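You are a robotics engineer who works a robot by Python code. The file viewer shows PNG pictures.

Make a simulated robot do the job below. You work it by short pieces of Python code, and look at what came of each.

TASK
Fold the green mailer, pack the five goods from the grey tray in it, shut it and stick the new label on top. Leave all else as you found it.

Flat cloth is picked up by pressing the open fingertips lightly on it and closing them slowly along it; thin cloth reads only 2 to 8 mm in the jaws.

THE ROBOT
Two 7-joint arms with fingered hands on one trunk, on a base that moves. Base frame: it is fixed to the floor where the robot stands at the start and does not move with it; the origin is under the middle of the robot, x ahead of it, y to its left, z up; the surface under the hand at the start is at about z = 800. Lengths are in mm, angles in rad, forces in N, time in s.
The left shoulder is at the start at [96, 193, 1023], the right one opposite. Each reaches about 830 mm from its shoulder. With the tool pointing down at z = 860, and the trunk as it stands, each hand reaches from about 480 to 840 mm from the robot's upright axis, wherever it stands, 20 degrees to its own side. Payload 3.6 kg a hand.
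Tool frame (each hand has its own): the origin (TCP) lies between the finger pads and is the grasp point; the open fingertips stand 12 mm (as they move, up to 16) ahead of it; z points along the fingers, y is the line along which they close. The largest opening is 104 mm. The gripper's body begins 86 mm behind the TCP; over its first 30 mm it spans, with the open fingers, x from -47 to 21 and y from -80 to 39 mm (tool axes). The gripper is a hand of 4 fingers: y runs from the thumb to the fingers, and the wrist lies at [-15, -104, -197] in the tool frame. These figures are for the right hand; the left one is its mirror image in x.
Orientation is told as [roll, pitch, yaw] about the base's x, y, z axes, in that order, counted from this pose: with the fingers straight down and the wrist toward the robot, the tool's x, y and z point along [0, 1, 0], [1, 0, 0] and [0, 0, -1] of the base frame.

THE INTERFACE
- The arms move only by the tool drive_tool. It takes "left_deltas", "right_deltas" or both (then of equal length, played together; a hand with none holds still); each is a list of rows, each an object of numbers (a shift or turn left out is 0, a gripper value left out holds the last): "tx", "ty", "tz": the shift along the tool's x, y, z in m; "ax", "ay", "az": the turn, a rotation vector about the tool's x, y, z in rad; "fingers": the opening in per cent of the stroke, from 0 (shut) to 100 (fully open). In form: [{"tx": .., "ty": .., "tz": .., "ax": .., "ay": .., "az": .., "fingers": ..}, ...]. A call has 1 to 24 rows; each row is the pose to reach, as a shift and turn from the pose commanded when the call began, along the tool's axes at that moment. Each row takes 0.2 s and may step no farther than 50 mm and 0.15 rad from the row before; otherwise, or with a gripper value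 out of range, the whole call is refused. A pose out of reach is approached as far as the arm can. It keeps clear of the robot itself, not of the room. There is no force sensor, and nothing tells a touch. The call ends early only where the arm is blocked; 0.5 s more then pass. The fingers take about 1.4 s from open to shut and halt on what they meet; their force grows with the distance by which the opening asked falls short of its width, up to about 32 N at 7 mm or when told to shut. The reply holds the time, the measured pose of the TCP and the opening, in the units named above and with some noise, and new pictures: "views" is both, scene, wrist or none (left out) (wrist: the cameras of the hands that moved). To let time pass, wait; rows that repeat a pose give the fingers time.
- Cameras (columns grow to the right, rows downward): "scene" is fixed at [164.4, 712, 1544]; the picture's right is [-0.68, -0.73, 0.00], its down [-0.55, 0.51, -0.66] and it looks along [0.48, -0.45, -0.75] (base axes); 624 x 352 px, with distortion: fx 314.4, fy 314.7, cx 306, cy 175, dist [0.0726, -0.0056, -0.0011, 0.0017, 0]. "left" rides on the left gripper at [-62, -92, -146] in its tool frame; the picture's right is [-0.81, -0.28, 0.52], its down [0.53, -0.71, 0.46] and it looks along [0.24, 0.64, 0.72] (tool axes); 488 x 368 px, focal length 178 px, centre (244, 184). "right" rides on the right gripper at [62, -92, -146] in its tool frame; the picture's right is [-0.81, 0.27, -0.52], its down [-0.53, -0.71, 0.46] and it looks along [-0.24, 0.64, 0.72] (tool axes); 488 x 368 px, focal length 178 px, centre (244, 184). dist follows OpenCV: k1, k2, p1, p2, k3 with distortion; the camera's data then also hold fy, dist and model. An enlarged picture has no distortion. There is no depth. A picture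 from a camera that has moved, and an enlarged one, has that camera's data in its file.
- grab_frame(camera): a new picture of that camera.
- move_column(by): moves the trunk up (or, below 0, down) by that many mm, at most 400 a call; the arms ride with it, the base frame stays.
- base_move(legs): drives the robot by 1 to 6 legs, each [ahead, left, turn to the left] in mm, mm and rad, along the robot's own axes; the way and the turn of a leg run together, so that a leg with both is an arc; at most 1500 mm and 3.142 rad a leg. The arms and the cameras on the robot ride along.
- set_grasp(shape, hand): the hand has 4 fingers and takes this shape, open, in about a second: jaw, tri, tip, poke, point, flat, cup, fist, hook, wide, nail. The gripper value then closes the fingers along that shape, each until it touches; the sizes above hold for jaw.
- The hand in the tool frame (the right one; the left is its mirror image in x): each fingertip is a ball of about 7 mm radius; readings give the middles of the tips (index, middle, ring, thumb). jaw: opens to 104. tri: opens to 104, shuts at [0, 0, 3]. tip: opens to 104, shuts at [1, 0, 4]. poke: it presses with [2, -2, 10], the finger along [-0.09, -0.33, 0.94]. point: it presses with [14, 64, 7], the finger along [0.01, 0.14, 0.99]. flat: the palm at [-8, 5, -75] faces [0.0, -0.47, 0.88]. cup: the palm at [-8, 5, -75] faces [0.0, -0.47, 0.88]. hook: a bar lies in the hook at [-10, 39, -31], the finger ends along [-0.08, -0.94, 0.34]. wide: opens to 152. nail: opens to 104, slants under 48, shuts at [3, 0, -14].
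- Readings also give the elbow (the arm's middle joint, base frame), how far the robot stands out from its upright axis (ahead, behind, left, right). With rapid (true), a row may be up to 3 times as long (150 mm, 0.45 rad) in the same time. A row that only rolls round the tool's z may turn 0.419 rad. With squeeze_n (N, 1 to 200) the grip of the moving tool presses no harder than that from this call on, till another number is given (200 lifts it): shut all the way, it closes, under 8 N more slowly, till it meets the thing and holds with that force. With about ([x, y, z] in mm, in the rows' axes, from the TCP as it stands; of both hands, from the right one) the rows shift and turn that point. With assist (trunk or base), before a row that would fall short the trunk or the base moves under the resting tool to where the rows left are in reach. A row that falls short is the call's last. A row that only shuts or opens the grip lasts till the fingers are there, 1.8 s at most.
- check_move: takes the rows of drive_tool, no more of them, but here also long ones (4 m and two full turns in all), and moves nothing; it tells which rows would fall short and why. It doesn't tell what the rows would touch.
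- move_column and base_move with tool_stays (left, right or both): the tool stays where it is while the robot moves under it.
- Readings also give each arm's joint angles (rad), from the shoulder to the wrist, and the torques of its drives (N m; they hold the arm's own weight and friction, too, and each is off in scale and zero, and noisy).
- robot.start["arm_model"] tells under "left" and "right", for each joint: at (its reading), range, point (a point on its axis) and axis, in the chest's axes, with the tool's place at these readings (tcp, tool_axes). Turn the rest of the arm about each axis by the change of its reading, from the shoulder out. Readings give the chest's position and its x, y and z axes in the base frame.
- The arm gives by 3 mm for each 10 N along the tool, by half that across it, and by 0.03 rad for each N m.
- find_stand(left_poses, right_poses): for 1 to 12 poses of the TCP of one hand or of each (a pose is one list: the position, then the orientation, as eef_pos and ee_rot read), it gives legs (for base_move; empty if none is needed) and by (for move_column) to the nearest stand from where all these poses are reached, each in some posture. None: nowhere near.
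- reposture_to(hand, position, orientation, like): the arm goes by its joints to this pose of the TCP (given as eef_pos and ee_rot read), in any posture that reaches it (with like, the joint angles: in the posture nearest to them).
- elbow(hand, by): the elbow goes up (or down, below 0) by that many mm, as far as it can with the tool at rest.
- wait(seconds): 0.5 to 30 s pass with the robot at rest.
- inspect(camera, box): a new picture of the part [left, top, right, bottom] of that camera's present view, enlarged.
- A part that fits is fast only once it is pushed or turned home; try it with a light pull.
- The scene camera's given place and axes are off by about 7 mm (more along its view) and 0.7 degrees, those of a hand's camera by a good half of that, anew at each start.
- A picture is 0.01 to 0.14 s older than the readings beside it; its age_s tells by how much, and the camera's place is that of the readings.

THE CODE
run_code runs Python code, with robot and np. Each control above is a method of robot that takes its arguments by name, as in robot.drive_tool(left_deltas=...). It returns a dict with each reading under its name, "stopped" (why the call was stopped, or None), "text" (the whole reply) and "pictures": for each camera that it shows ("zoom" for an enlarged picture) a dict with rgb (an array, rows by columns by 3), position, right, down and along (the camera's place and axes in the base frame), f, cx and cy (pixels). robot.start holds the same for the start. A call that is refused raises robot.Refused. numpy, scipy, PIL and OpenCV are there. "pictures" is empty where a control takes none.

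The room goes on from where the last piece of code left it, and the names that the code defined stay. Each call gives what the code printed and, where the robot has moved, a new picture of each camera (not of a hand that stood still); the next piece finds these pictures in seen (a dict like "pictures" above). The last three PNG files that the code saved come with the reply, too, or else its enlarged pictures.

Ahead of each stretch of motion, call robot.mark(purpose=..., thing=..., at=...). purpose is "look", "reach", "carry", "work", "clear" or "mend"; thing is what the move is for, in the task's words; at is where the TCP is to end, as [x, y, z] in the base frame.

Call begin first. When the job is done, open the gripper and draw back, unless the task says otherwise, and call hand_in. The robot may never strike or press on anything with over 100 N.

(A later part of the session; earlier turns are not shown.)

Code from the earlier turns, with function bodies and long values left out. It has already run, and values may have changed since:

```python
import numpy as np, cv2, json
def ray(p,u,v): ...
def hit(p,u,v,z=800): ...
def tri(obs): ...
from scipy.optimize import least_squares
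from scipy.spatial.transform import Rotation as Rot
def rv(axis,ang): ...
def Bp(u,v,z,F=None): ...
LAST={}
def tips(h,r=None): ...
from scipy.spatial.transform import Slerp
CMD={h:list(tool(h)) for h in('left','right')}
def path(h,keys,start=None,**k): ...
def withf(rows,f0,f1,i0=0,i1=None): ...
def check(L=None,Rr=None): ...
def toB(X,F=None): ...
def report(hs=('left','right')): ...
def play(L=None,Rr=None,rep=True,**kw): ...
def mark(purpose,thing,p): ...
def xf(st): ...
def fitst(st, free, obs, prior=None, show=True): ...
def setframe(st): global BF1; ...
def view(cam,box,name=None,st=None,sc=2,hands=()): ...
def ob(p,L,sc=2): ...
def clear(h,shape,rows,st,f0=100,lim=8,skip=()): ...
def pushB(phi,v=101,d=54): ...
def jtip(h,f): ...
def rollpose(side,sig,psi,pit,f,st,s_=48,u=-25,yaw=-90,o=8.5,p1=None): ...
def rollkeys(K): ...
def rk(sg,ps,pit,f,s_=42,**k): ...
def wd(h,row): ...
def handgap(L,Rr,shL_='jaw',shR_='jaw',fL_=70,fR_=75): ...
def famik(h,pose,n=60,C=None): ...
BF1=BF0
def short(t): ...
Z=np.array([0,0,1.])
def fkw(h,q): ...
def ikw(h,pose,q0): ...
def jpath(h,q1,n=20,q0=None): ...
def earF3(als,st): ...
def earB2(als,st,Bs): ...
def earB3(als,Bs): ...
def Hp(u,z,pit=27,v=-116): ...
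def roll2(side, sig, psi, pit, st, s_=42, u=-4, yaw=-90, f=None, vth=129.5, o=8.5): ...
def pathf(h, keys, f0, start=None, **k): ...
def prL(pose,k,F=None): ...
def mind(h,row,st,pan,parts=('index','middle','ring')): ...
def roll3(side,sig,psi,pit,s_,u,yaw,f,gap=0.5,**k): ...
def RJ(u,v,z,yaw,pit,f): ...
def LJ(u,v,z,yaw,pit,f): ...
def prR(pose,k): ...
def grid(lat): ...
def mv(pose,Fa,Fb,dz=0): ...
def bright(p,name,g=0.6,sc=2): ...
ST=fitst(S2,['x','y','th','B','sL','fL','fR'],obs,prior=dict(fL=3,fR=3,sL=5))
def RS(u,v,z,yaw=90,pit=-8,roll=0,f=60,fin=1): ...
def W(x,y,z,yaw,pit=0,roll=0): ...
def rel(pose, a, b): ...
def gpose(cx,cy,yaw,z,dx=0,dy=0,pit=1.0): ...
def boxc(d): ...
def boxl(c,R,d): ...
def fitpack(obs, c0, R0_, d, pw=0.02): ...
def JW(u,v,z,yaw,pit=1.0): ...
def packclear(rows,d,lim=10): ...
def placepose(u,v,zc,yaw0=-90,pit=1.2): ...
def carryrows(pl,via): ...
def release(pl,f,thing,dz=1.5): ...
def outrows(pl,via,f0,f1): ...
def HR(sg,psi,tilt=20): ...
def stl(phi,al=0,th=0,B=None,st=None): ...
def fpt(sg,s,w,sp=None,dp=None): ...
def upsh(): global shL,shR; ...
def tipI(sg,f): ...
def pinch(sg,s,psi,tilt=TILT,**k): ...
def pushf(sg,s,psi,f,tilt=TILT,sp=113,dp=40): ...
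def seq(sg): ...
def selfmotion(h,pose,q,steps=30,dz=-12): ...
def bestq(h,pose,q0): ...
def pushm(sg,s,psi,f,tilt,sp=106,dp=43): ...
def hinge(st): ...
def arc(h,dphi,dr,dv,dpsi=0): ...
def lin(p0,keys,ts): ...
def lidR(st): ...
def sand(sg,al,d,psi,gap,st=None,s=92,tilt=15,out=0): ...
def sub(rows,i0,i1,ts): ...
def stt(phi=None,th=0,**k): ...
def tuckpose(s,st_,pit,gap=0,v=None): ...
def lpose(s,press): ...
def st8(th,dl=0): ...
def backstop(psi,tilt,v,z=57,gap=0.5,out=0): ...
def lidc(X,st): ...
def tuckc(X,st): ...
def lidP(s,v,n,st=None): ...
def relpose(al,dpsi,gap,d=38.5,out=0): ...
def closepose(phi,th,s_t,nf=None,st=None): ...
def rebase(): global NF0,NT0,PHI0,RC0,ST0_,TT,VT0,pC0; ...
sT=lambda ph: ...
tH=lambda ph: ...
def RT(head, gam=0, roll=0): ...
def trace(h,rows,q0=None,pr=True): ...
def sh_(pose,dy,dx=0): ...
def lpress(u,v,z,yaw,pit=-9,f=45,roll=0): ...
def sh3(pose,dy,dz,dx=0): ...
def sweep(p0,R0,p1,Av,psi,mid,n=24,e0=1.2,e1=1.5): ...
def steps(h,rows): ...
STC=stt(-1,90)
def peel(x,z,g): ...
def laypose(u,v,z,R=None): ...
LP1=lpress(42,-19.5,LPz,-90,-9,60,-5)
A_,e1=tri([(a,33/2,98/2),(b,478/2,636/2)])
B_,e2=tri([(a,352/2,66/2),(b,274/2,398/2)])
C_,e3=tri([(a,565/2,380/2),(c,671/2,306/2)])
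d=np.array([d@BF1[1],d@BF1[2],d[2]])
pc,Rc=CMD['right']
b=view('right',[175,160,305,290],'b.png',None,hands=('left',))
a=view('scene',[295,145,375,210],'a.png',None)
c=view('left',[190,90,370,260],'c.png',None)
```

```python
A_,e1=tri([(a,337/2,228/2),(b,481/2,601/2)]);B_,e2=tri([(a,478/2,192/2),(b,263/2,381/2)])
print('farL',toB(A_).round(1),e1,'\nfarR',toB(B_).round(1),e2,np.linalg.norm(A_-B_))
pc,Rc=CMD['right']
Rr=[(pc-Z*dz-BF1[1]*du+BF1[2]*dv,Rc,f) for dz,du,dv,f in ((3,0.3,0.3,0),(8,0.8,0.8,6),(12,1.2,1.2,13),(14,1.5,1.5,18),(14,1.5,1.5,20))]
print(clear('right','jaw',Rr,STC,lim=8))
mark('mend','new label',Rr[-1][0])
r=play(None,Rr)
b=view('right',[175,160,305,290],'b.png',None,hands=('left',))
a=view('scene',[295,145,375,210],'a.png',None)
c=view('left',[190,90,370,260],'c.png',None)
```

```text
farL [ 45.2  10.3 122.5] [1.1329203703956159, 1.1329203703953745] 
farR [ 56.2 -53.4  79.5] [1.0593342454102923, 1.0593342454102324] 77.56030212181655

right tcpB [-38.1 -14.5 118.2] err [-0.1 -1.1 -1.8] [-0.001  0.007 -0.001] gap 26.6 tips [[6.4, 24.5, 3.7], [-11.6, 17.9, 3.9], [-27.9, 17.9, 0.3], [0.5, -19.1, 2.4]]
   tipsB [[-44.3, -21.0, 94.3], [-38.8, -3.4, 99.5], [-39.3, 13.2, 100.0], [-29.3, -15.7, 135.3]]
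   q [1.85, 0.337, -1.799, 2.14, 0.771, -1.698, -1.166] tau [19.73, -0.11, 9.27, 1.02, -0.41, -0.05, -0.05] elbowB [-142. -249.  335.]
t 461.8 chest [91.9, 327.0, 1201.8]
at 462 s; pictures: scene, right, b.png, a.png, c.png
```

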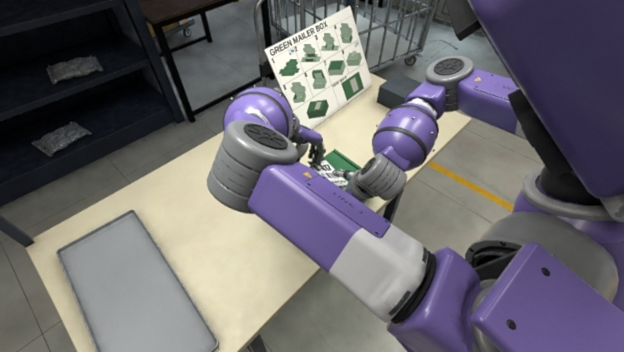

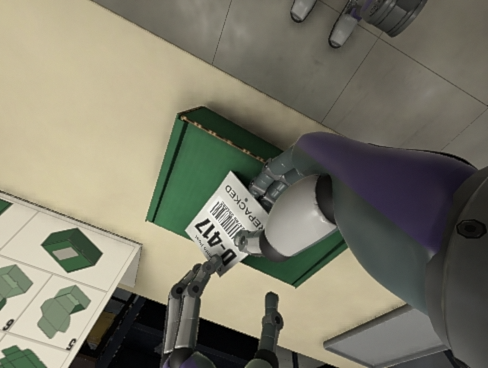

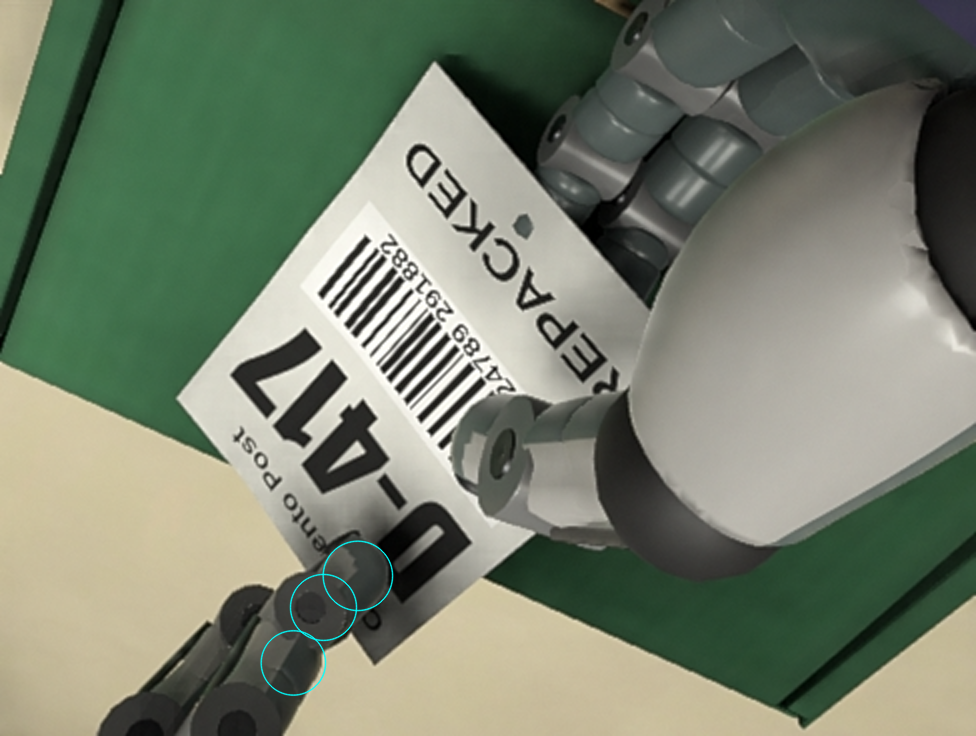

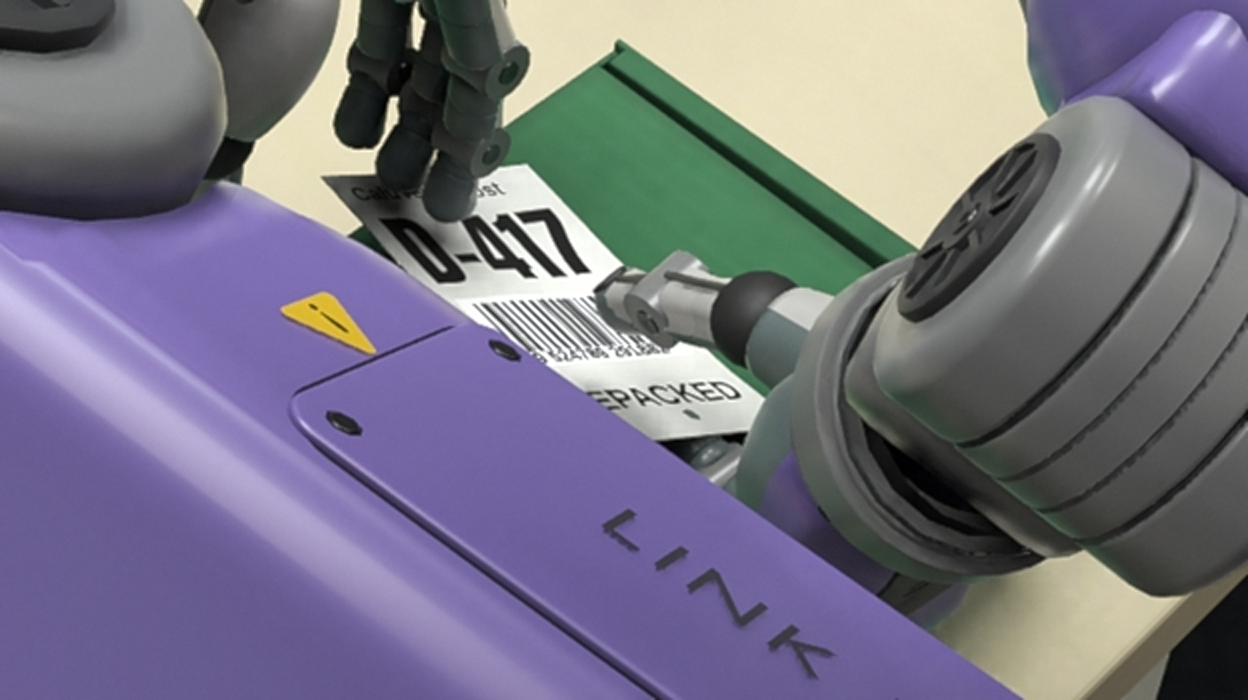

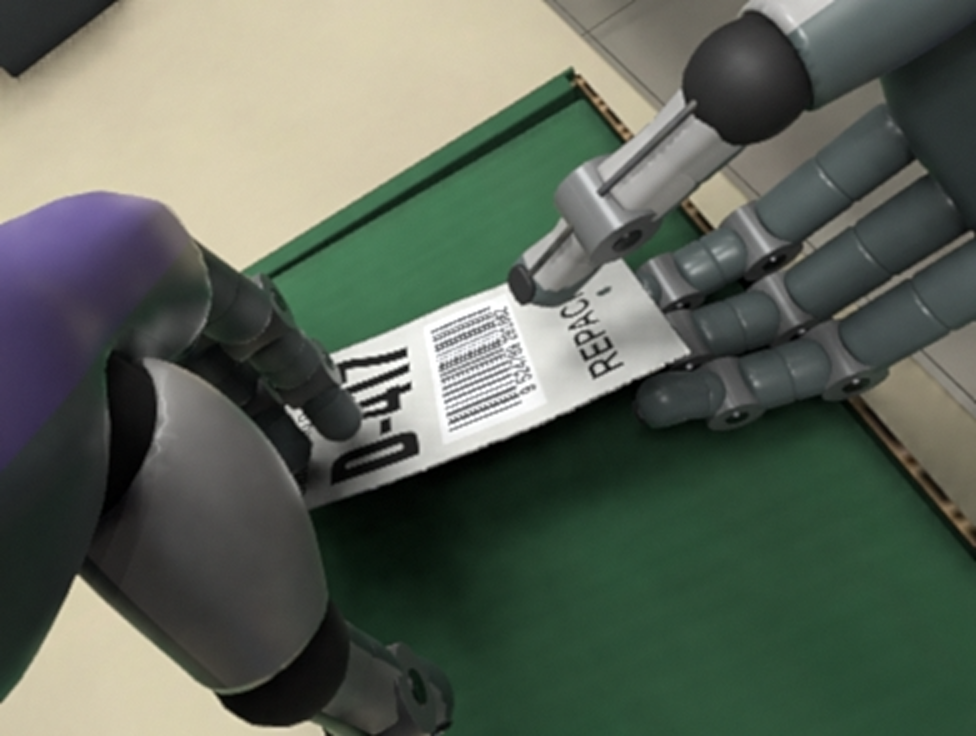

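```python
A_,e1=tri([(a,322/2,176/2),(b,376/2,665/2)]);B_,e2=tri([(a,526/2,164/2),(b,177/2,398/2)]);C_,e3=tri([(a,655/2,441/2),(c,691/2,356/2)]);D_,e4=tri([(b,435/2,60/2),(c,617/2,258/2)])
for n,X,e in (('farL',A_,e1),('farR',B_,e2),('nearL',C_,e3),('nearR',D_,e4)): print(n,toB(X).round(1),np.round(e,1))
# rigid fit
M=np.array([[57,38.2,0],[57,-38.2,0],[-57,38.2,0],[-57,-38.2,0]])
obsL=[(a,322,176,0),(b,376,665,0),(a,526,164,1),(b,177,398,1),(a,655,441,2),(c,691,356,2),(b,435,60,3)]
def labfit(obs,x0=(0,-20,100,30,0,0)):
    Fm=np.array([BF1[1],BF1[2],Z]).T
    def mk(x): return Bp(*x[:3]),Fm@Rot.from_euler('xyz',x[3:],degrees=True).as_matrix()
    def res(x):
        t,R=mk(x);return np.concatenate([np.cross(t+R@M[i]-p['position'],ray(p,u/2,v/2)) for p,u,v,i in obs])
    s=least_squares(res,x0);t,R=mk(s.x);print('label',s.x.round(1),'res',np.linalg.norm(s.fun.reshape(-1,3),axis=1).round(1),'\n',toB(t+M@R.T).round(1).tolist());return t,R
tl_,Rl_=labfit(obsL)
print('R tips in label',((tips('right')-tl_)@Rl_).round(1).tolist());print('L tips in label',((tips('left')-tl_)@Rl_).round(1).tolist())
```

```text
farL [ 65.1  -3.7 116.8] [0.6 0.6]
farR [ 53.8 -69.4  81. ] [0.5 0.5]
nearL [-51.2   5.4 115.5] [4.8 4.8]
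nearR [-58.3 -48.   77.8] [2.8 2.8]
label [  1.4 -29.1 101.1  31.1   0.9  -7.1] res [1.9 1.8 1.5 0.6 7.3 3.7 4.3] 
 [[62.3, -3.7, 119.9], [53.6, -68.5, 80.5], [-50.8, 10.4, 121.8], [-59.6, -54.4, 82.3]]
R tips in label [[-46.2, -1.9, -7.7], [-43.0, 16.3, -12.5], [-45.6, 30.7, -20.7], [-32.6, 25.5, 23.9]]
L tips in label [[31.8, 21.9, 8.6], [49.5, 21.0, 6.4], [66.1, 24.8, 8.3], [29.9, 93.2, -19.9]]
at 462 s; pictures: none, as the robot has not moved
```

```python
Fm=np.array([BF1[1],BF1[2],Z]).T
def labtarget(tl_,Rl_,pitch,zf,u=56.5,v=-19.5,roll=0):
    Rn=Fm@Rot.from_euler('xyz',[roll,pitch,0],degrees=True).as_matrix();tn=Bp(u,v,zf)-Rn@[57,0,0];Q=Rn@Rl_.T
    pc,Rc=CMD['right'];return tn+Q@(pc-tl_),Q@Rc,None
for pit,roll in ((15,0),(18,0),(18,8)):
    Tg=labtarget(tl_,Rl_,pit,87,roll=roll)
    low=(Tg[0]-Z*6,Tg[1],None)
    print(pit,roll,toB(Tg[0]).round(1),wd('right',Tg),clear('right','jaw',[low],STC,f0=22,lim=20),handgap([LP1,(CMD['left'][0],CMD['left'][1],None)],[low],fL_=60,fR_=22))
    Rr=path('right',[Tg],v=12,w=0.09);print(len(Rr),trace('right',Rr,pr=False)[-1].round(2),check(None,Rr),clear('right','jaw',Rr,STC,f0=22,lim=8))
```

```text
15 0 [-35.8  -0.9 122.1] 410 index-lid:17.9@0 middle-F:13.6@0 middle-lid:8.7@0 middle-tuck:14.3@0 ring-F:2.3@0 ring-lid:1.4@0 ring-tuck:4.8@0 [50, 49]
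9 [ 1.94  0.08 -1.85  1.85  1.12 -1.9  -1.59] every row is in reach ring-F:6.2@3 ring-lid:7.4@8
18 0 [-33.8  -0.9 126.9] 414 middle-lid:13.9@0 ring-F:9.1@0 ring-lid:6.8@0 ring-tuck:11.3@0 [47, 47]
9 [ 1.95  0.09 -1.83  1.83  1.17 -1.9  -1.65] every row is in reach 
18 8 [-33.   -2.5 129.3] 402 middle-lid:16.3@0 ring-F:13.6@0 ring-lid:11.2@0 ring-tuck:16.1@0 [44, 44]
8 [ 1.95  0.17 -1.78  1.88  1.17 -1.83 -1.6 ] every row is in reach
at 462 s; pictures: scene
```

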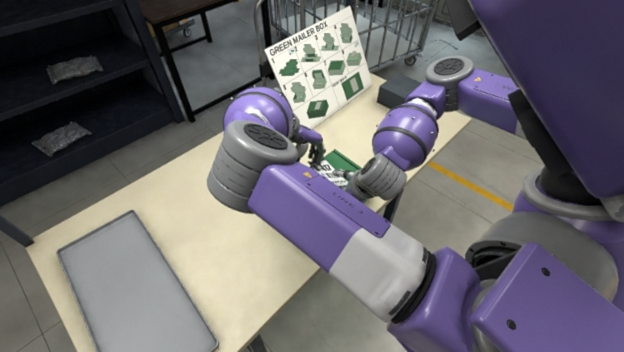

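```python
Tg=labtarget(tl_,Rl_,18,88,roll=3)
Rr=path('right',[Tg],v=12,w=0.09)
Rr=[(p+Z*3*np.sin(np.pi*(i+1)/len(Rr)),R,f) for i,(p,R,f) in enumerate(Rr)]
print(clear('right','jaw',Rr,STC,f0=22,lim=10))
mark('mend','new label',Rr[-1][0])
r=play(None,Rr)
b=view('right',[165,150,315,300],'b.png',None,hands=('left',))
a=view('scene',[295,145,375,210],'a.png',None)
c=view('left',[190,90,370,260],'c.png',None)
```

```text
ring-F:9.8@0
right tcpB [-34.8  -1.6 126.5] err [-1.3 -0.2 -2.3] [ 0.005  0.004 -0.001] gap 26.5 tips [[6.4, 24.5, 3.7], [-11.6, 17.9, 3.9], [-27.9, 17.9, 0.3], [0.5, -19.1, 2.4]]
   tipsB [[-45.0, -19.3, 111.0], [-43.1, -0.7, 106.5], [-47.9, 14.0, 100.4], [-22.0, 6.3, 138.4]]
   q [1.998, 0.112, -1.852, 1.852, 1.216, -1.822, -1.611] tau [21.43, 0.6, 9.27, 0.23, -0.3, -0.25, 0.01] elbowB [-125. -179.  374.]
t 464.0 chest [92.0, 327.1, 1201.4]
at 464 s; pictures: scene, right, b.png, a.png, c.png
```

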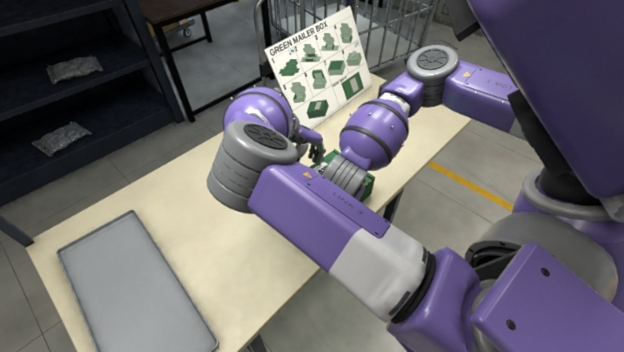

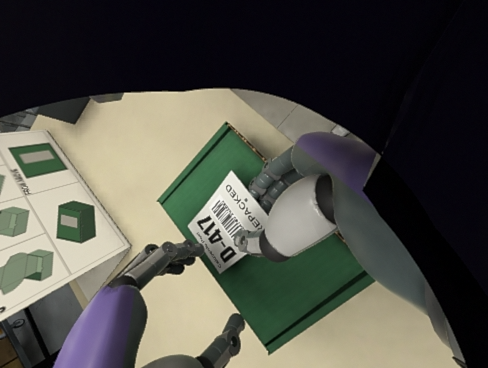

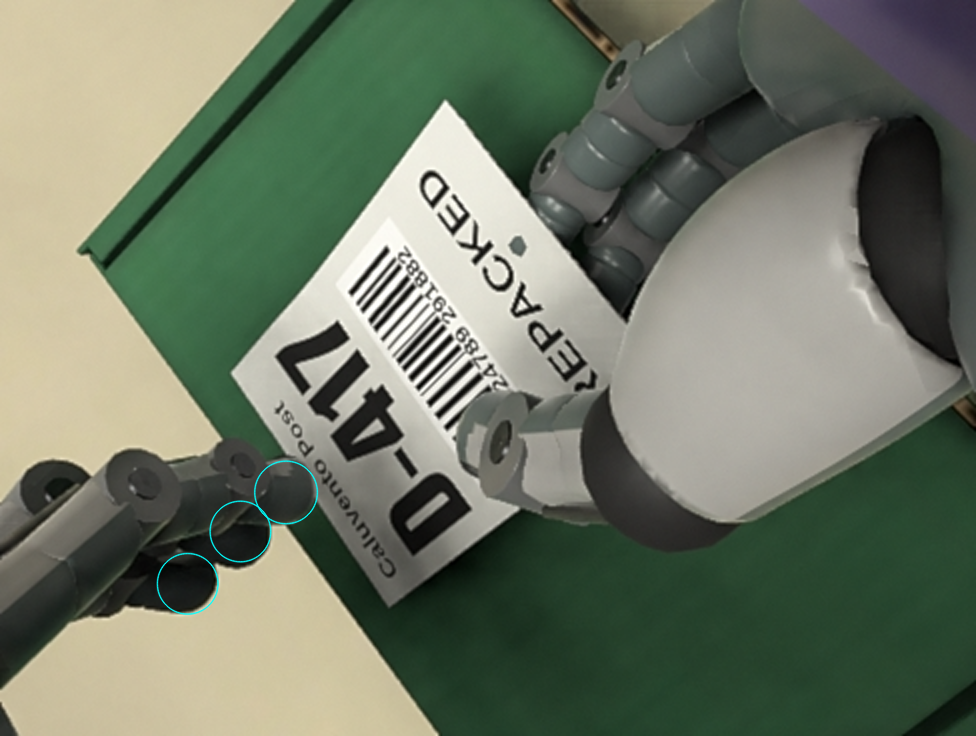

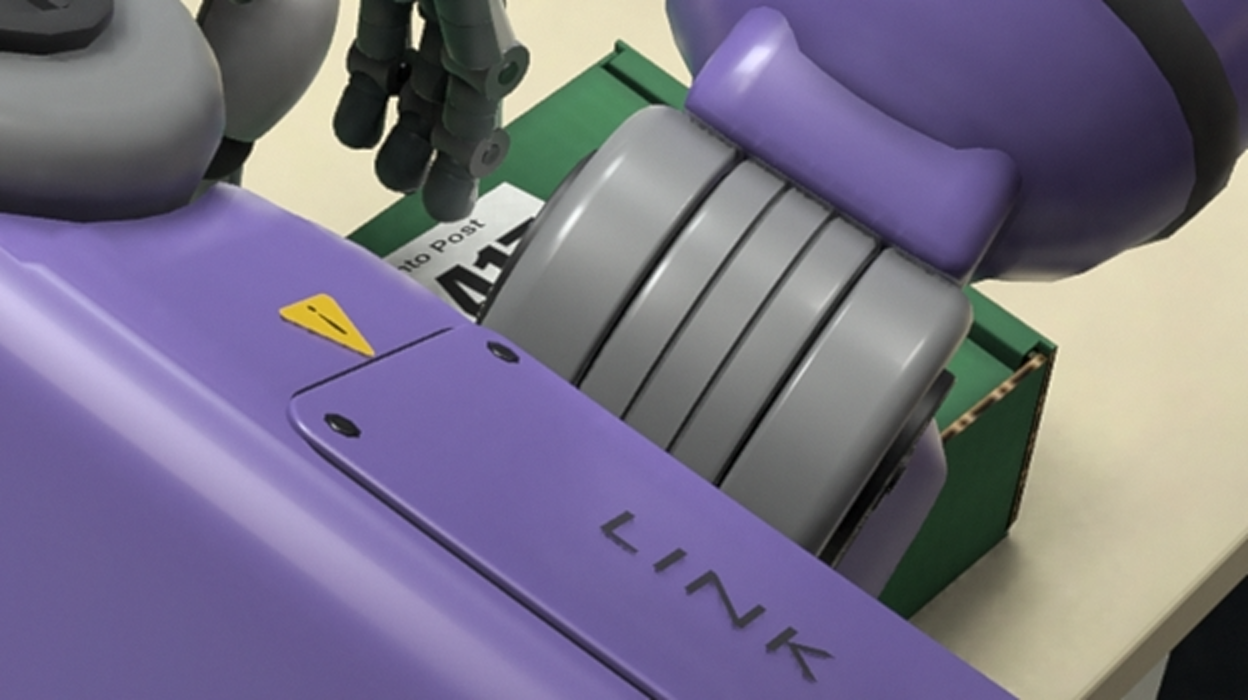

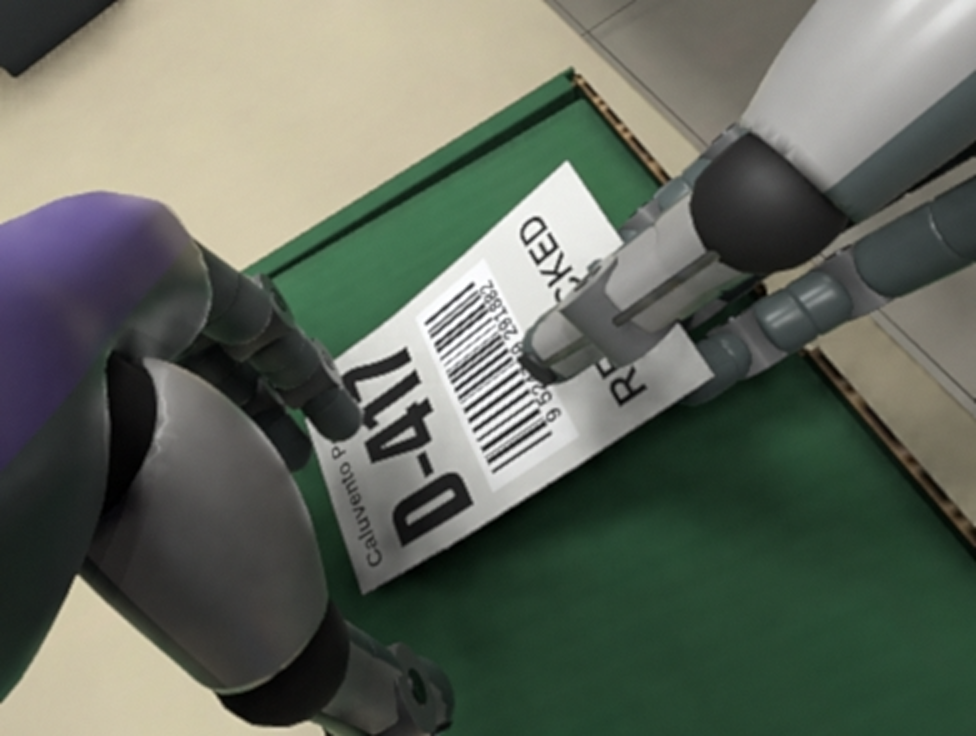

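```python
obsL=[(b,389,606,0),(c,362,596,0),(b,230,373,1),(a,505,182,1),(c,713,374,2),(b,445,99,3),(c,568,160,3)]
tl_,Rl_=labfit(obsL)
for n,o in (('farL',[(b,389,606),(c,362,596)]),('farR',[(b,230,373),(a,505,182)]),('nearR',[(b,445,99),(c,568,160)])):
    X,e=tri([(p,u/2,v/2) for p,u,v in o]);print(n,toB(X).round(1),np.round(e,1))
print('box backR corner',toB(hit(b,78/2,248/2,883)).round(1),toB(hit(a,618/2,39/2,883)).round(1),'frontR',toB(hit(c,571/2,68/2,883)).round(1),toB(hit(a,1057/2,345/2,883)).round(1))
print('R tips in label',((tips('right')-tl_)@Rl_).round(1).tolist())
```

```text
label [  1.8 -19.7 102.4   2.   20.3  -3.4] res [0.7 2.2 0.9 1.  1.6 2.3 0.6] 
 [[57.9, 15.2, 83.9], [52.5, -61.0, 81.4], [-48.8, 21.5, 123.4], [-54.3, -54.7, 120.8]]
farL [55.7 14.6 86.4] [0.5 0.5]
farR [ 52.5 -59.9  82.5] [0.3 0.3]
nearR [-54.1 -51.5 124.2] [0.5 0.5]
box backR corner [  65.6 -121.2   83. ] [  67.9 -121.6   83. ] frontR [ -86.2 -118.3   83. ] [ -87.  -117.5   83. ]
R tips in label [[-46.9, -2.6, -8.0], [-44.6, 15.9, -12.6], [-47.7, 30.1, -20.8], [-36.2, 25.5, 24.2]]
at 464 s; pictures: none, as the robot has not moved
```

```python
b2=view('right',[140,100,400,368],'b.png',STC)
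c2=view('left',[190,90,460,345],'c.png',STC)
```

```text
at 464 s; pictures: b.png, c.png
```

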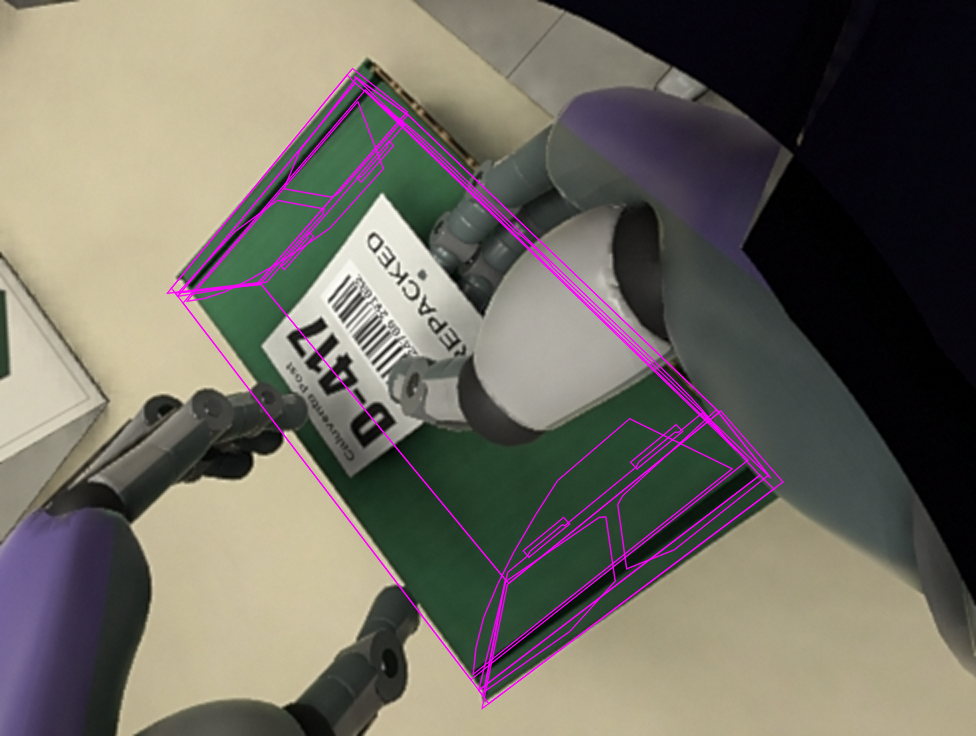

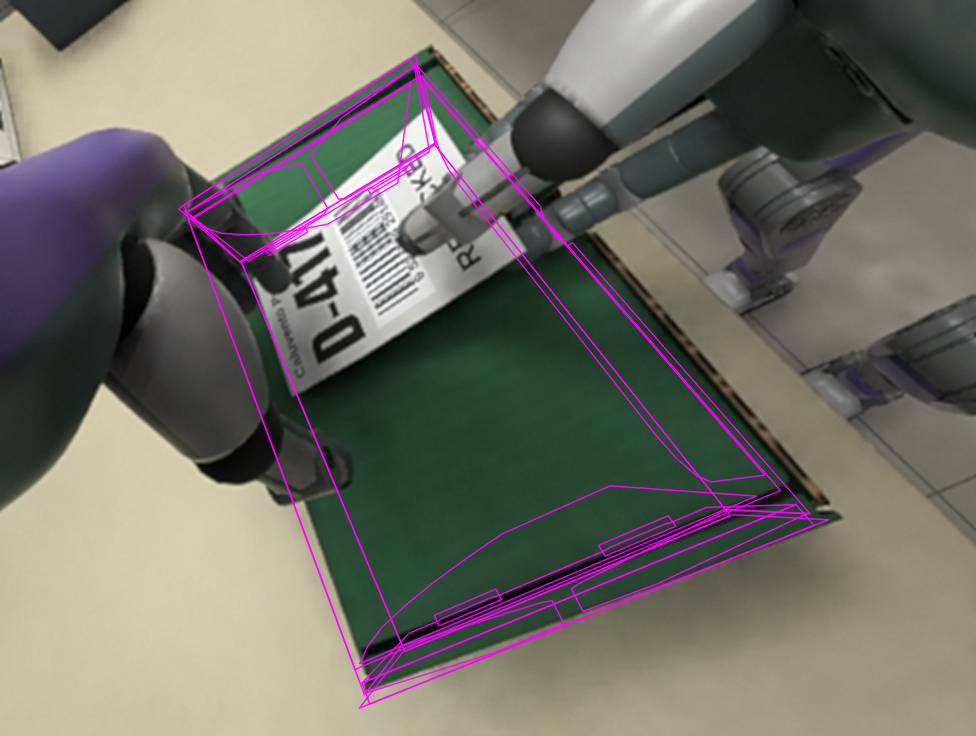

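```python
o=ob(b2,[(175,277,'sR',77.5,-199.3),(366,57,'sR',-77.5,-199.3),(486,704,'sL',77.5,199.3)])+ob(c2,[(431,45,'sR',-77.5,-199.3),(843,518,'sL',-77.5,199.3),(364,697,'sL',77.5,199.3)])+ob(a,[(618,39,'sR',77.5,-199.3),(1057,345,'sR',-77.5,-199.3),(1007,535,'sR',-77.5,-120)])
s=fitst(STC,['x','y','th'],o)
ST.update(x=s['x'],y=s['y'],th=s['th']);setframe(ST);STC=stt(-1,90);Fm=np.array([BF1[1],BF1[2],Z]).T
tl_,Rl_=labfit(obsL)
pc,Rc=CMD['right']
# square the label and put its far edge on the lid
yaw=np.degrees(np.arctan2(Rl_[:,0]@BF1[2],Rl_[:,0]@BF1[1]));print('yaw',yaw)
Q=rv(Z,np.radians(-yaw));fe=tl_+Rl_@[57,0,0];print(toB(fe))
def Rlay(k,dz,du=0):
    Qk=rv(Z,np.radians(-yaw*k));tgt=Bp(56.5,-19.5,0);sh=(tgt-fe)*k;sh[2]=dz
    return fe+sh+Qk@(pc-fe)+BF1[1]*du,Qk@Rc,None
Rr=[Rlay(0.4,1.5),Rlay(0.85,1),Rlay(1,-1.5),Rlay(1,-4,-0.5),Rlay(1,-5,0),Rlay(1,-5,1),Rlay(1,-5,2)]
print([toB(x[0]).round(1).tolist() for x in Rr],clear('right','jaw',Rr,STC,f0=22,lim=12))
def LPp(z,u=41,v=-19.5,roll=-1.5): return lpress(u,v,z,-90,-9,60,roll)
L=[(lambda k,z:(CMD['left'][0]*(1-k)+LPp(z)[0]*k+Z*(z-117)*(1-k),Slerp([0,1],Rot.from_matrix([CMD['left'][1],LPp(z)[1]]))(k).as_matrix(),None))(k,z) for k,z in ((.3,116),(.7,112),(1,106),(1,99),(1,92),(1,86),(1,82),(1,79),(1,79),(1,79))]
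TL=np.array(LAST['left_fingertips']);print([toB(x[0]+x[1]@TL[0]).round().tolist() for x in L],toB(L[-1][0]+TL@L[-1][1].T).round(1))
print(handgap(L,Rr,fL_=60,fR_=22));print(check(L,Rr))
```

```text
{'x': 534.0, 'y': 309.3, 'th': 0.4} res [1.1 0.6 1.6 1.2 0.6 0.3 0.6 0.3 1.3]
label [  8.3 -19.4 102.4   2.   20.3  -2.1] res [0.7 2.2 0.9 1.  1.6 2.3 0.6] 
 [[63.6, 16.8, 83.9], [59.9, -59.4, 81.4], [-43.3, 20.7, 123.4], [-46.9, -55.6, 120.8]]
yaw -2.0623174011888024
[ 61.78542568 -21.30100196  82.63063209]
[[-29.8, -2.5, 130.3], [-32.5, -3.1, 129.8], [-33.3, -3.4, 127.3], [-33.8, -3.4, 124.8], [-33.3, -3.4, 123.8], [-32.3, -3.4, 123.8], [-31.3, -3.4, 123.8]] ring-lid:10.4@5
[[37.0, -18.0, 119.0], [34.0, -19.0, 114.0], [32.0, -19.0, 107.0], [32.0, -19.0, 100.0], [32.0, -19.0, 93.0], [32.0, -19.0, 87.0], [32.0, -19.0, 83.0], [32.0, -19.0, 80.0], [32.0, -19.0, 80.0], [32.0, -19.0, 80.0]] [[ 31.8 -18.9  79.5]
 [ 49.5 -20.8  78. ]
 [ 66.1 -20.6  82.3]
 [ 38.9  56.5  92.2]]
[46, 45, 42, 43, 42, 41, 40, 40, 40, 40]
every row is in reach
at 464 s; pictures: scene
```

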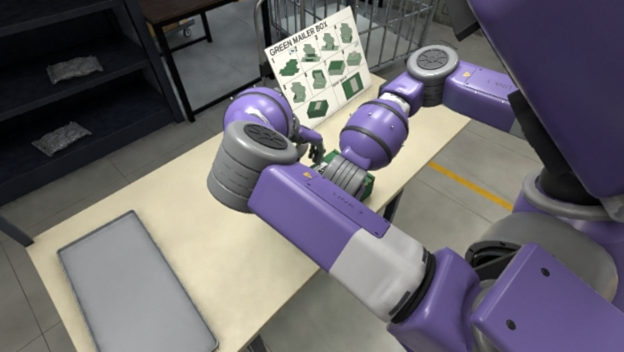

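```python
Rr=[Rlay(0.35,3),Rlay(0.85,3),Rlay(1,-0.5),Rlay(1,-3.5,-0.5),Rlay(1,-5,-0.3),Rlay(1,-5,0.7),Rlay(1,-5,1.7)]
L=[(p-BF1[1]*2*min(1,(i+1)/3),R,f) for i,(p,R,f) in enumerate(L)]
mark('work','new label',L[-1][0])
r=play(L,Rr)
b=view('right',[165,150,315,300],'b.png',None,hands=('left',))
c=view('left',[190,90,370,260],'c.png',None)
```

```text
left tcpB [36.8 16.2 98.1] err [ 0.1 -1.4  9.1] [-0.022 -0.007 -0.   ] gap 64.8 tips [[-5.7, 38.3, 4.9], [10.4, 36.6, 4.5], [27.5, 38.7, -0.1], [0.1, -38.9, 2.9]]
   tipsB [[30.9, -21.1, 88.2], [47.0, -19.4, 88.5], [64.2, -22.2, 92.5], [37.0, 55.2, 100.5]]
   q [2.236, 0.286, -2.229, 1.353, -0.698, 0.714, 2.154] tau [9.4, -1.46, 1.42, -2.57, -0.68, -0.4, -0.23] elbowB [-119.  276.  441.]
right tcpB [-32.7  -3.3 123.2] err [-1.1  0.1 -0.6] [-0.002  0.006  0.003] gap 26.0 tips [[6.4, 24.5, 3.7], [-11.6, 17.9, 3.9], [-27.9, 17.9, 0.3], [0.5, -19.1, 2.4]]
   tipsB [[-41.8, -21.6, 107.8], [-41.1, -3.0, 103.2], [-46.8, 11.4, 97.0], [-20.4, 5.5, 135.1]]
   q [1.993, 0.122, -1.866, 1.881, 1.194, -1.81, -1.625] tau [20.19, 0.7, 8.83, -0.11, -0.3, -0.26, -0.09] elbowB [-113. -184.  376.]
t 467.2 chest [89.4, 325.9, 1202.4]
at 467 s; pictures: scene, right, left, b.png, c.png
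```

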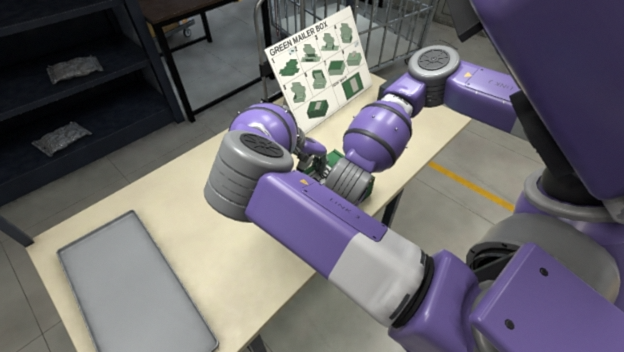

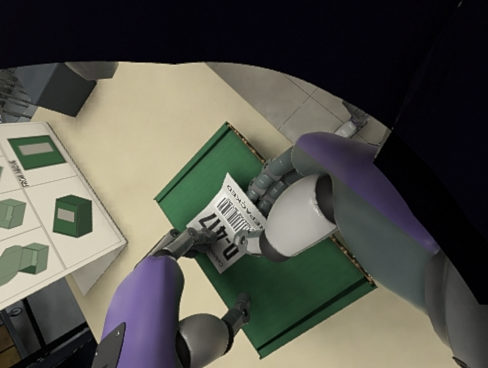

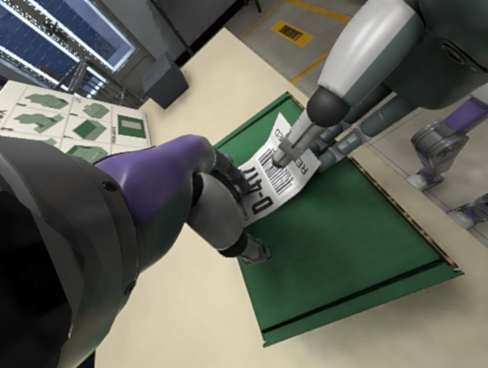

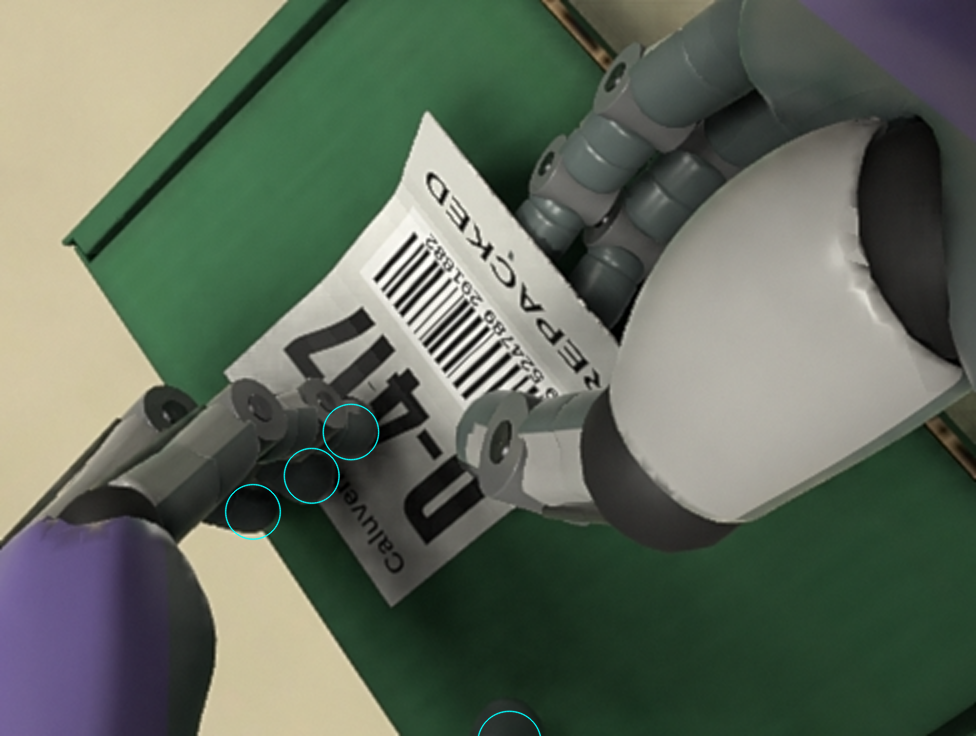

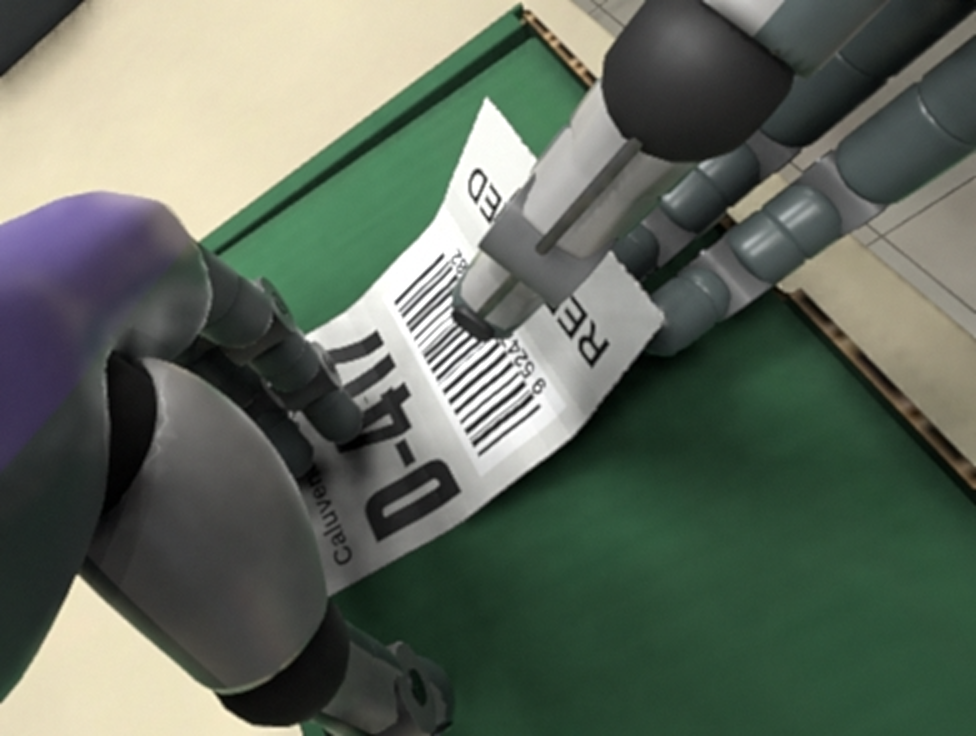

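```python
print('farL',toB(hit(b,391/2,607/2,881)).round(1),'farR',toB(hit(b,224/2,372/2,881)).round(1),'boxBR',toB(hit(b,62/2,241/2,883)).round(1))
pc,Rc=CMD['right']
Rr=[(pc-BF1[1]*du+Z*dz,Rc,None) for du,dz in ((2,0),(6,0),(11,0),(17,0.5),(23,1.5),(27,2.5))]
print(clear('right','jaw',Rr,STC,f0=22,lim=10));t=check(None,Rr);print(t);assert 'every row' in t
mark('clear','new label',Rr[-1][0])
r=play(None,Rr)
report(['left'])
b=view('right',[150,140,320,300],'b.png',None,hands=('left',))
c=view('left',[190,80,380,260],'c.png',None)
```

```text
farL [55.2 18.4 81. ] farR [ 55.8 -57.8  81. ] boxBR [  73.6 -120.9   83. ]

every row is in reach
right tcpB [-59.2  -4.8 126.7] err [-0.6 -1.5  0.4] [-0.001  0.002  0.003] gap 23.2 tips [[5.5, 16.6, 4.2], [-11.6, 17.9, 3.9], [-27.9, 17.9, 0.3], [0.5, -19.1, 2.4]]
   tipsB [[-63.7, -18.5, 115.9], [-67.5, -4.5, 106.7], [-73.2, 9.9, 100.5], [-46.9, 4.0, 138.6]]
   q [2.042, 0.098, -1.908, 1.967, 1.255, -1.792, -1.517] tau [20.24, 0.57, 9.47, -0.11, -0.12, -0.32, -0.13] elbowB [-117. -179.  390.]
t 469.0 chest [89.5, 325.8, 1202.5]
left tcpB [36.8 16.6 97.7] err [ 0.1 -1.   8.7] [-0.019 -0.011  0.   ] gap 62.8 tips [[-5.3, 38.6, 3.7], [10.7, 37.0, 3.3], [27.5, 38.7, -0.1], [0.1, -38.9, 2.9]]
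   tipsB [[31.4, -21.1, 88.8], [47.4, -19.6, 89.2], [64.2, -21.7, 92.1], [37.0, 55.6, 100.2]]
   q [2.238, 0.286, -2.232, 1.356, -0.7, 0.709, 2.155] tau [10.1, -2.33, 1.37, -3.05, -0.61, -0.46, -0.19] elbowB [-119.  276.  441.]
t 469.0 chest [89.5, 325.8, 1202.5]
at 469 s; pictures: scene, right, b.png, c.png
```

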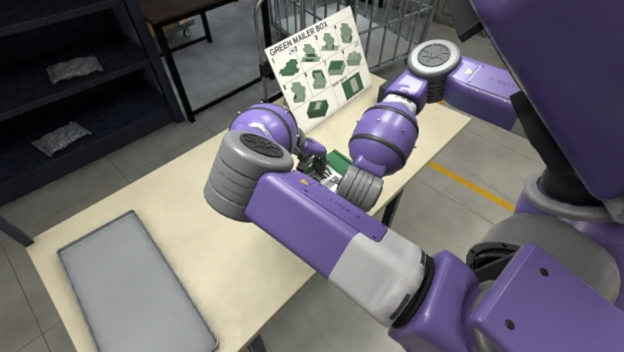

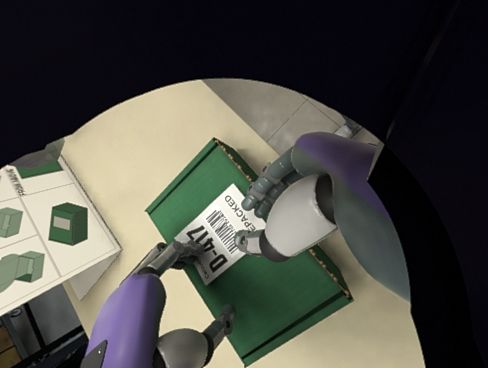

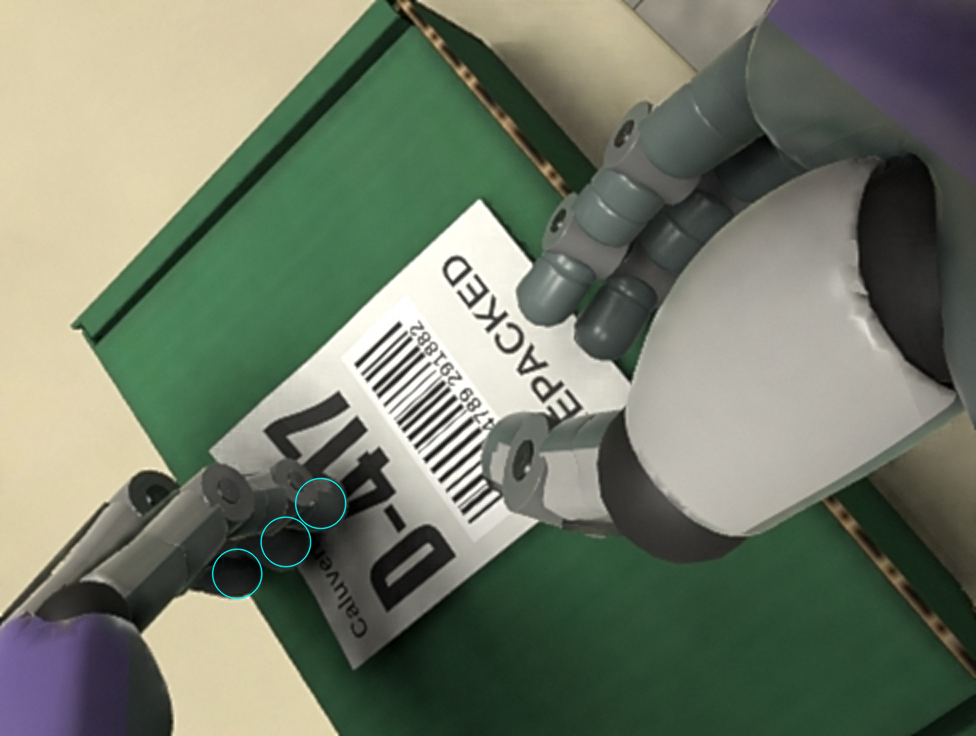

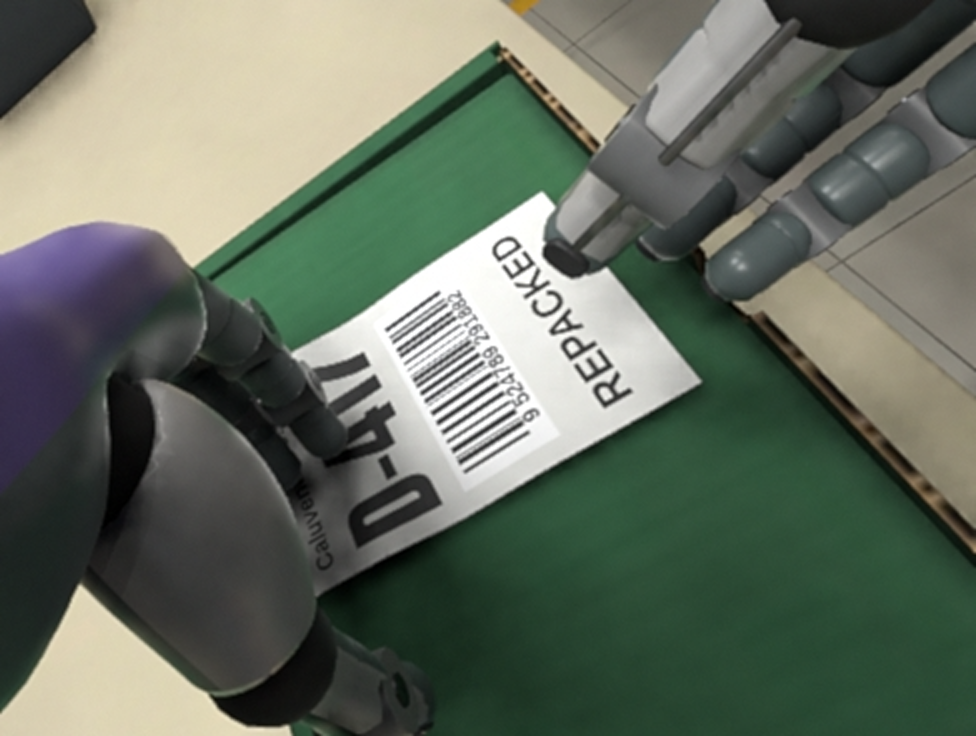

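```python
for n,o in (('farL',[(b,355,670)]),('farR',[(b,208,451)]),('nearR',[(b,481,198),(c,542,191)]),('nearL',[(c,702,383)])):
    print(n,[toB(hit(p,u/2,v/2,880.5)).round(1).tolist() for p,u,v in o])
    if len(o)>1: X,e=tri([(p,u/2,v/2) for p,u,v in o]);print('   tri',toB(X).round(1),e)
print('box BR',toB(hit(b,72/2,325/2,883)).round(1),'FR',toB(hit(c,497/2,41/2,883)).round(1))
```

```text
farL [[59.0, 19.9, 80.5]]
farR [[59.3, -57.3, 80.5]]
nearR [[-58.6, -55.0, 80.5], [-57.9, -57.6, 80.5]]
   tri [-58.2 -55.3  82.1] [1.0796686129413506, 1.0796686129413882]
nearL [[-57.1, 18.5, 80.5]]
box BR [  73.6 -119.2   83. ] FR [ -77.  -118.7   83. ]
at 469 s; pictures: none, as the robot has not moved
```

```python
pc,Rc=CMD['right']
RRel=rv(BF1[2],np.radians(25))@RT(ST['th']-11)
REnd=(np.array([525,-10,975.]),RRel,None)
Rall=withf(path('right',[(Bp(-66,-45,152),Slerp([0,1],Rot.from_matrix([Rc,RRel]))(0.2).as_matrix()),(Bp(-50,-170,170),Slerp([0,1],Rot.from_matrix([Rc,RRel]))(0.7).as_matrix()),REnd],v=30,w=0.1,blend=40,e0=2,e1=2),22,100,5,12)
def rub(u,v,z=82.3): return lpress(u-8,v,z-(36-u)*0.017,-90,-9,60,-5)[:2]+(None,)
Lall=path('left',[rub(36,-49),rub(36,10),rub(0,10),rub(0,-49),rub(-36,-49),rub(-36,10)],v=17,w=0.05,blend=6,e0=1.5,e1=1.5)
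print(len(Rall),len(Lall));print([toB(x[0]+TL@x[1].T)[[0,2]].round().astype(int).tolist() for x in Lall[::2]])
print(clear('right','jaw',Rall,STC,f0=22,lim=12),handgap(Lall,Rall,fL_=60,fR_=22));print(check(Lall,Rall));print(trace('left',Lall,pr=False)[::3].round(2))
```

```text
13 18
[[[28, -24, 80], [62, -26, 83]], [[19, -38, 83], [53, -40, 84]], [[19, -6, 83], [53, -8, 84]], [[1, 11, 83], [36, 9, 84]], [[-17, -5, 83], [17, -7, 83]], [[-17, -38, 83], [17, -39, 83]], [[-40, -48, 82], [-6, -50, 83]], [[-53, -27, 82], [-19, -29, 83]], [[-53, 5, 82], [-19, 3, 83]]]
 [61, 58, 57, 76, 104, 135, 152, 172, 181, 190, 198, 203, 205, 208, 224, 239, 255, 261]
every row is in reach
[[ 2.22  0.26 -2.24  1.33 -0.7   0.72  2.17]
 [ 2.22  0.27 -2.23  1.33 -0.67  0.77  2.16]
 [ 2.26  0.37 -2.27  1.47 -0.7   0.73  2.16]
 [ 2.28  0.31 -2.28  1.52 -0.71  0.66  2.25]
 [ 2.32  0.24 -2.3   1.6  -0.72  0.57  2.35]
 [ 2.35  0.35 -2.35  1.71 -0.75  0.55  2.33]]
at 469 s; pictures: scene
```

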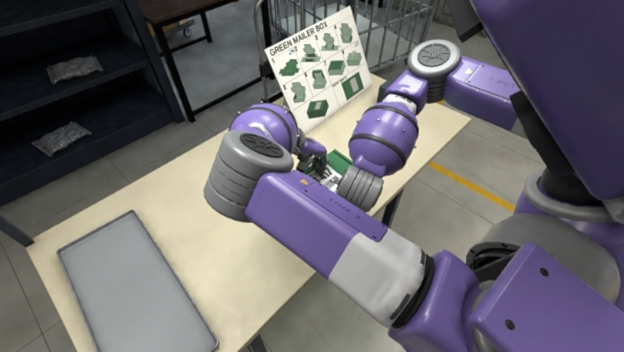

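```python
L=[rub(41,-22,80.5),rub(38,-28,81.5)]+[rub(*k) for k in [(36,-38),(36,-47),(36,-51),(36,-46),(36,-34),(36,-21),(36,-8),(36,3),(36,10),(36,12)]]
mark('work','new label',L[-1][0])
r=play(L,Rall)
c=view('left',[190,60,440,300],'c.png',STC)
a=view('scene',[280,135,385,225],'a.png',STC)
```

```text
left tcpB [29.3 49.6 96.3] err [3.  0.5 3.9] [-0.01  -0.004  0.003] gap 61.2 tips [[-5.4, 36.0, 4.1], [10.8, 35.5, 2.4], [27.5, 38.7, -0.1], [0.1, -38.9, 2.9]]
   tipsB [[23.3, 14.5, 87.5], [39.6, 14.8, 87.9], [56.4, 11.3, 88.5], [29.6, 88.5, 99.1]]
   q [2.201, 0.374, -2.189, 1.365, -0.731, 0.803, 2.142] tau [12.84, -2.48, 3.32, -1.88, 0.02, -0.2, -0.04] elbowB [-129.  304.  432.]
right tcpB [ -11.3 -321.7  173.1] err [-0.1 -2.4 -1.9] [-0.004  0.003  0.003] gap 104.0 tips [[5.6, 57.8, 3.2], [-11.0, 59.6, 4.0], [-27.5, 58.9, -0.2], [0.1, -58.4, 2.1]]
   tipsB [[-34.0, -328.0, 119.9], [-31.3, -311.9, 116.6], [-31.9, -294.9, 117.6], [15.4, -321.9, 225.1]]
   q [2.246, 1.353, -1.997, 2.267, 0.979, -1.248, -1.957] tau [12.35, -1.35, 9.43, 0.34, -0.44, 0.33, -0.03] elbowB [-337. -473.  404.]
t 472.8 chest [89.1, 326.9, 1204.3]
at 473 s; pictures: scene, right, left, c.png, a.png
```

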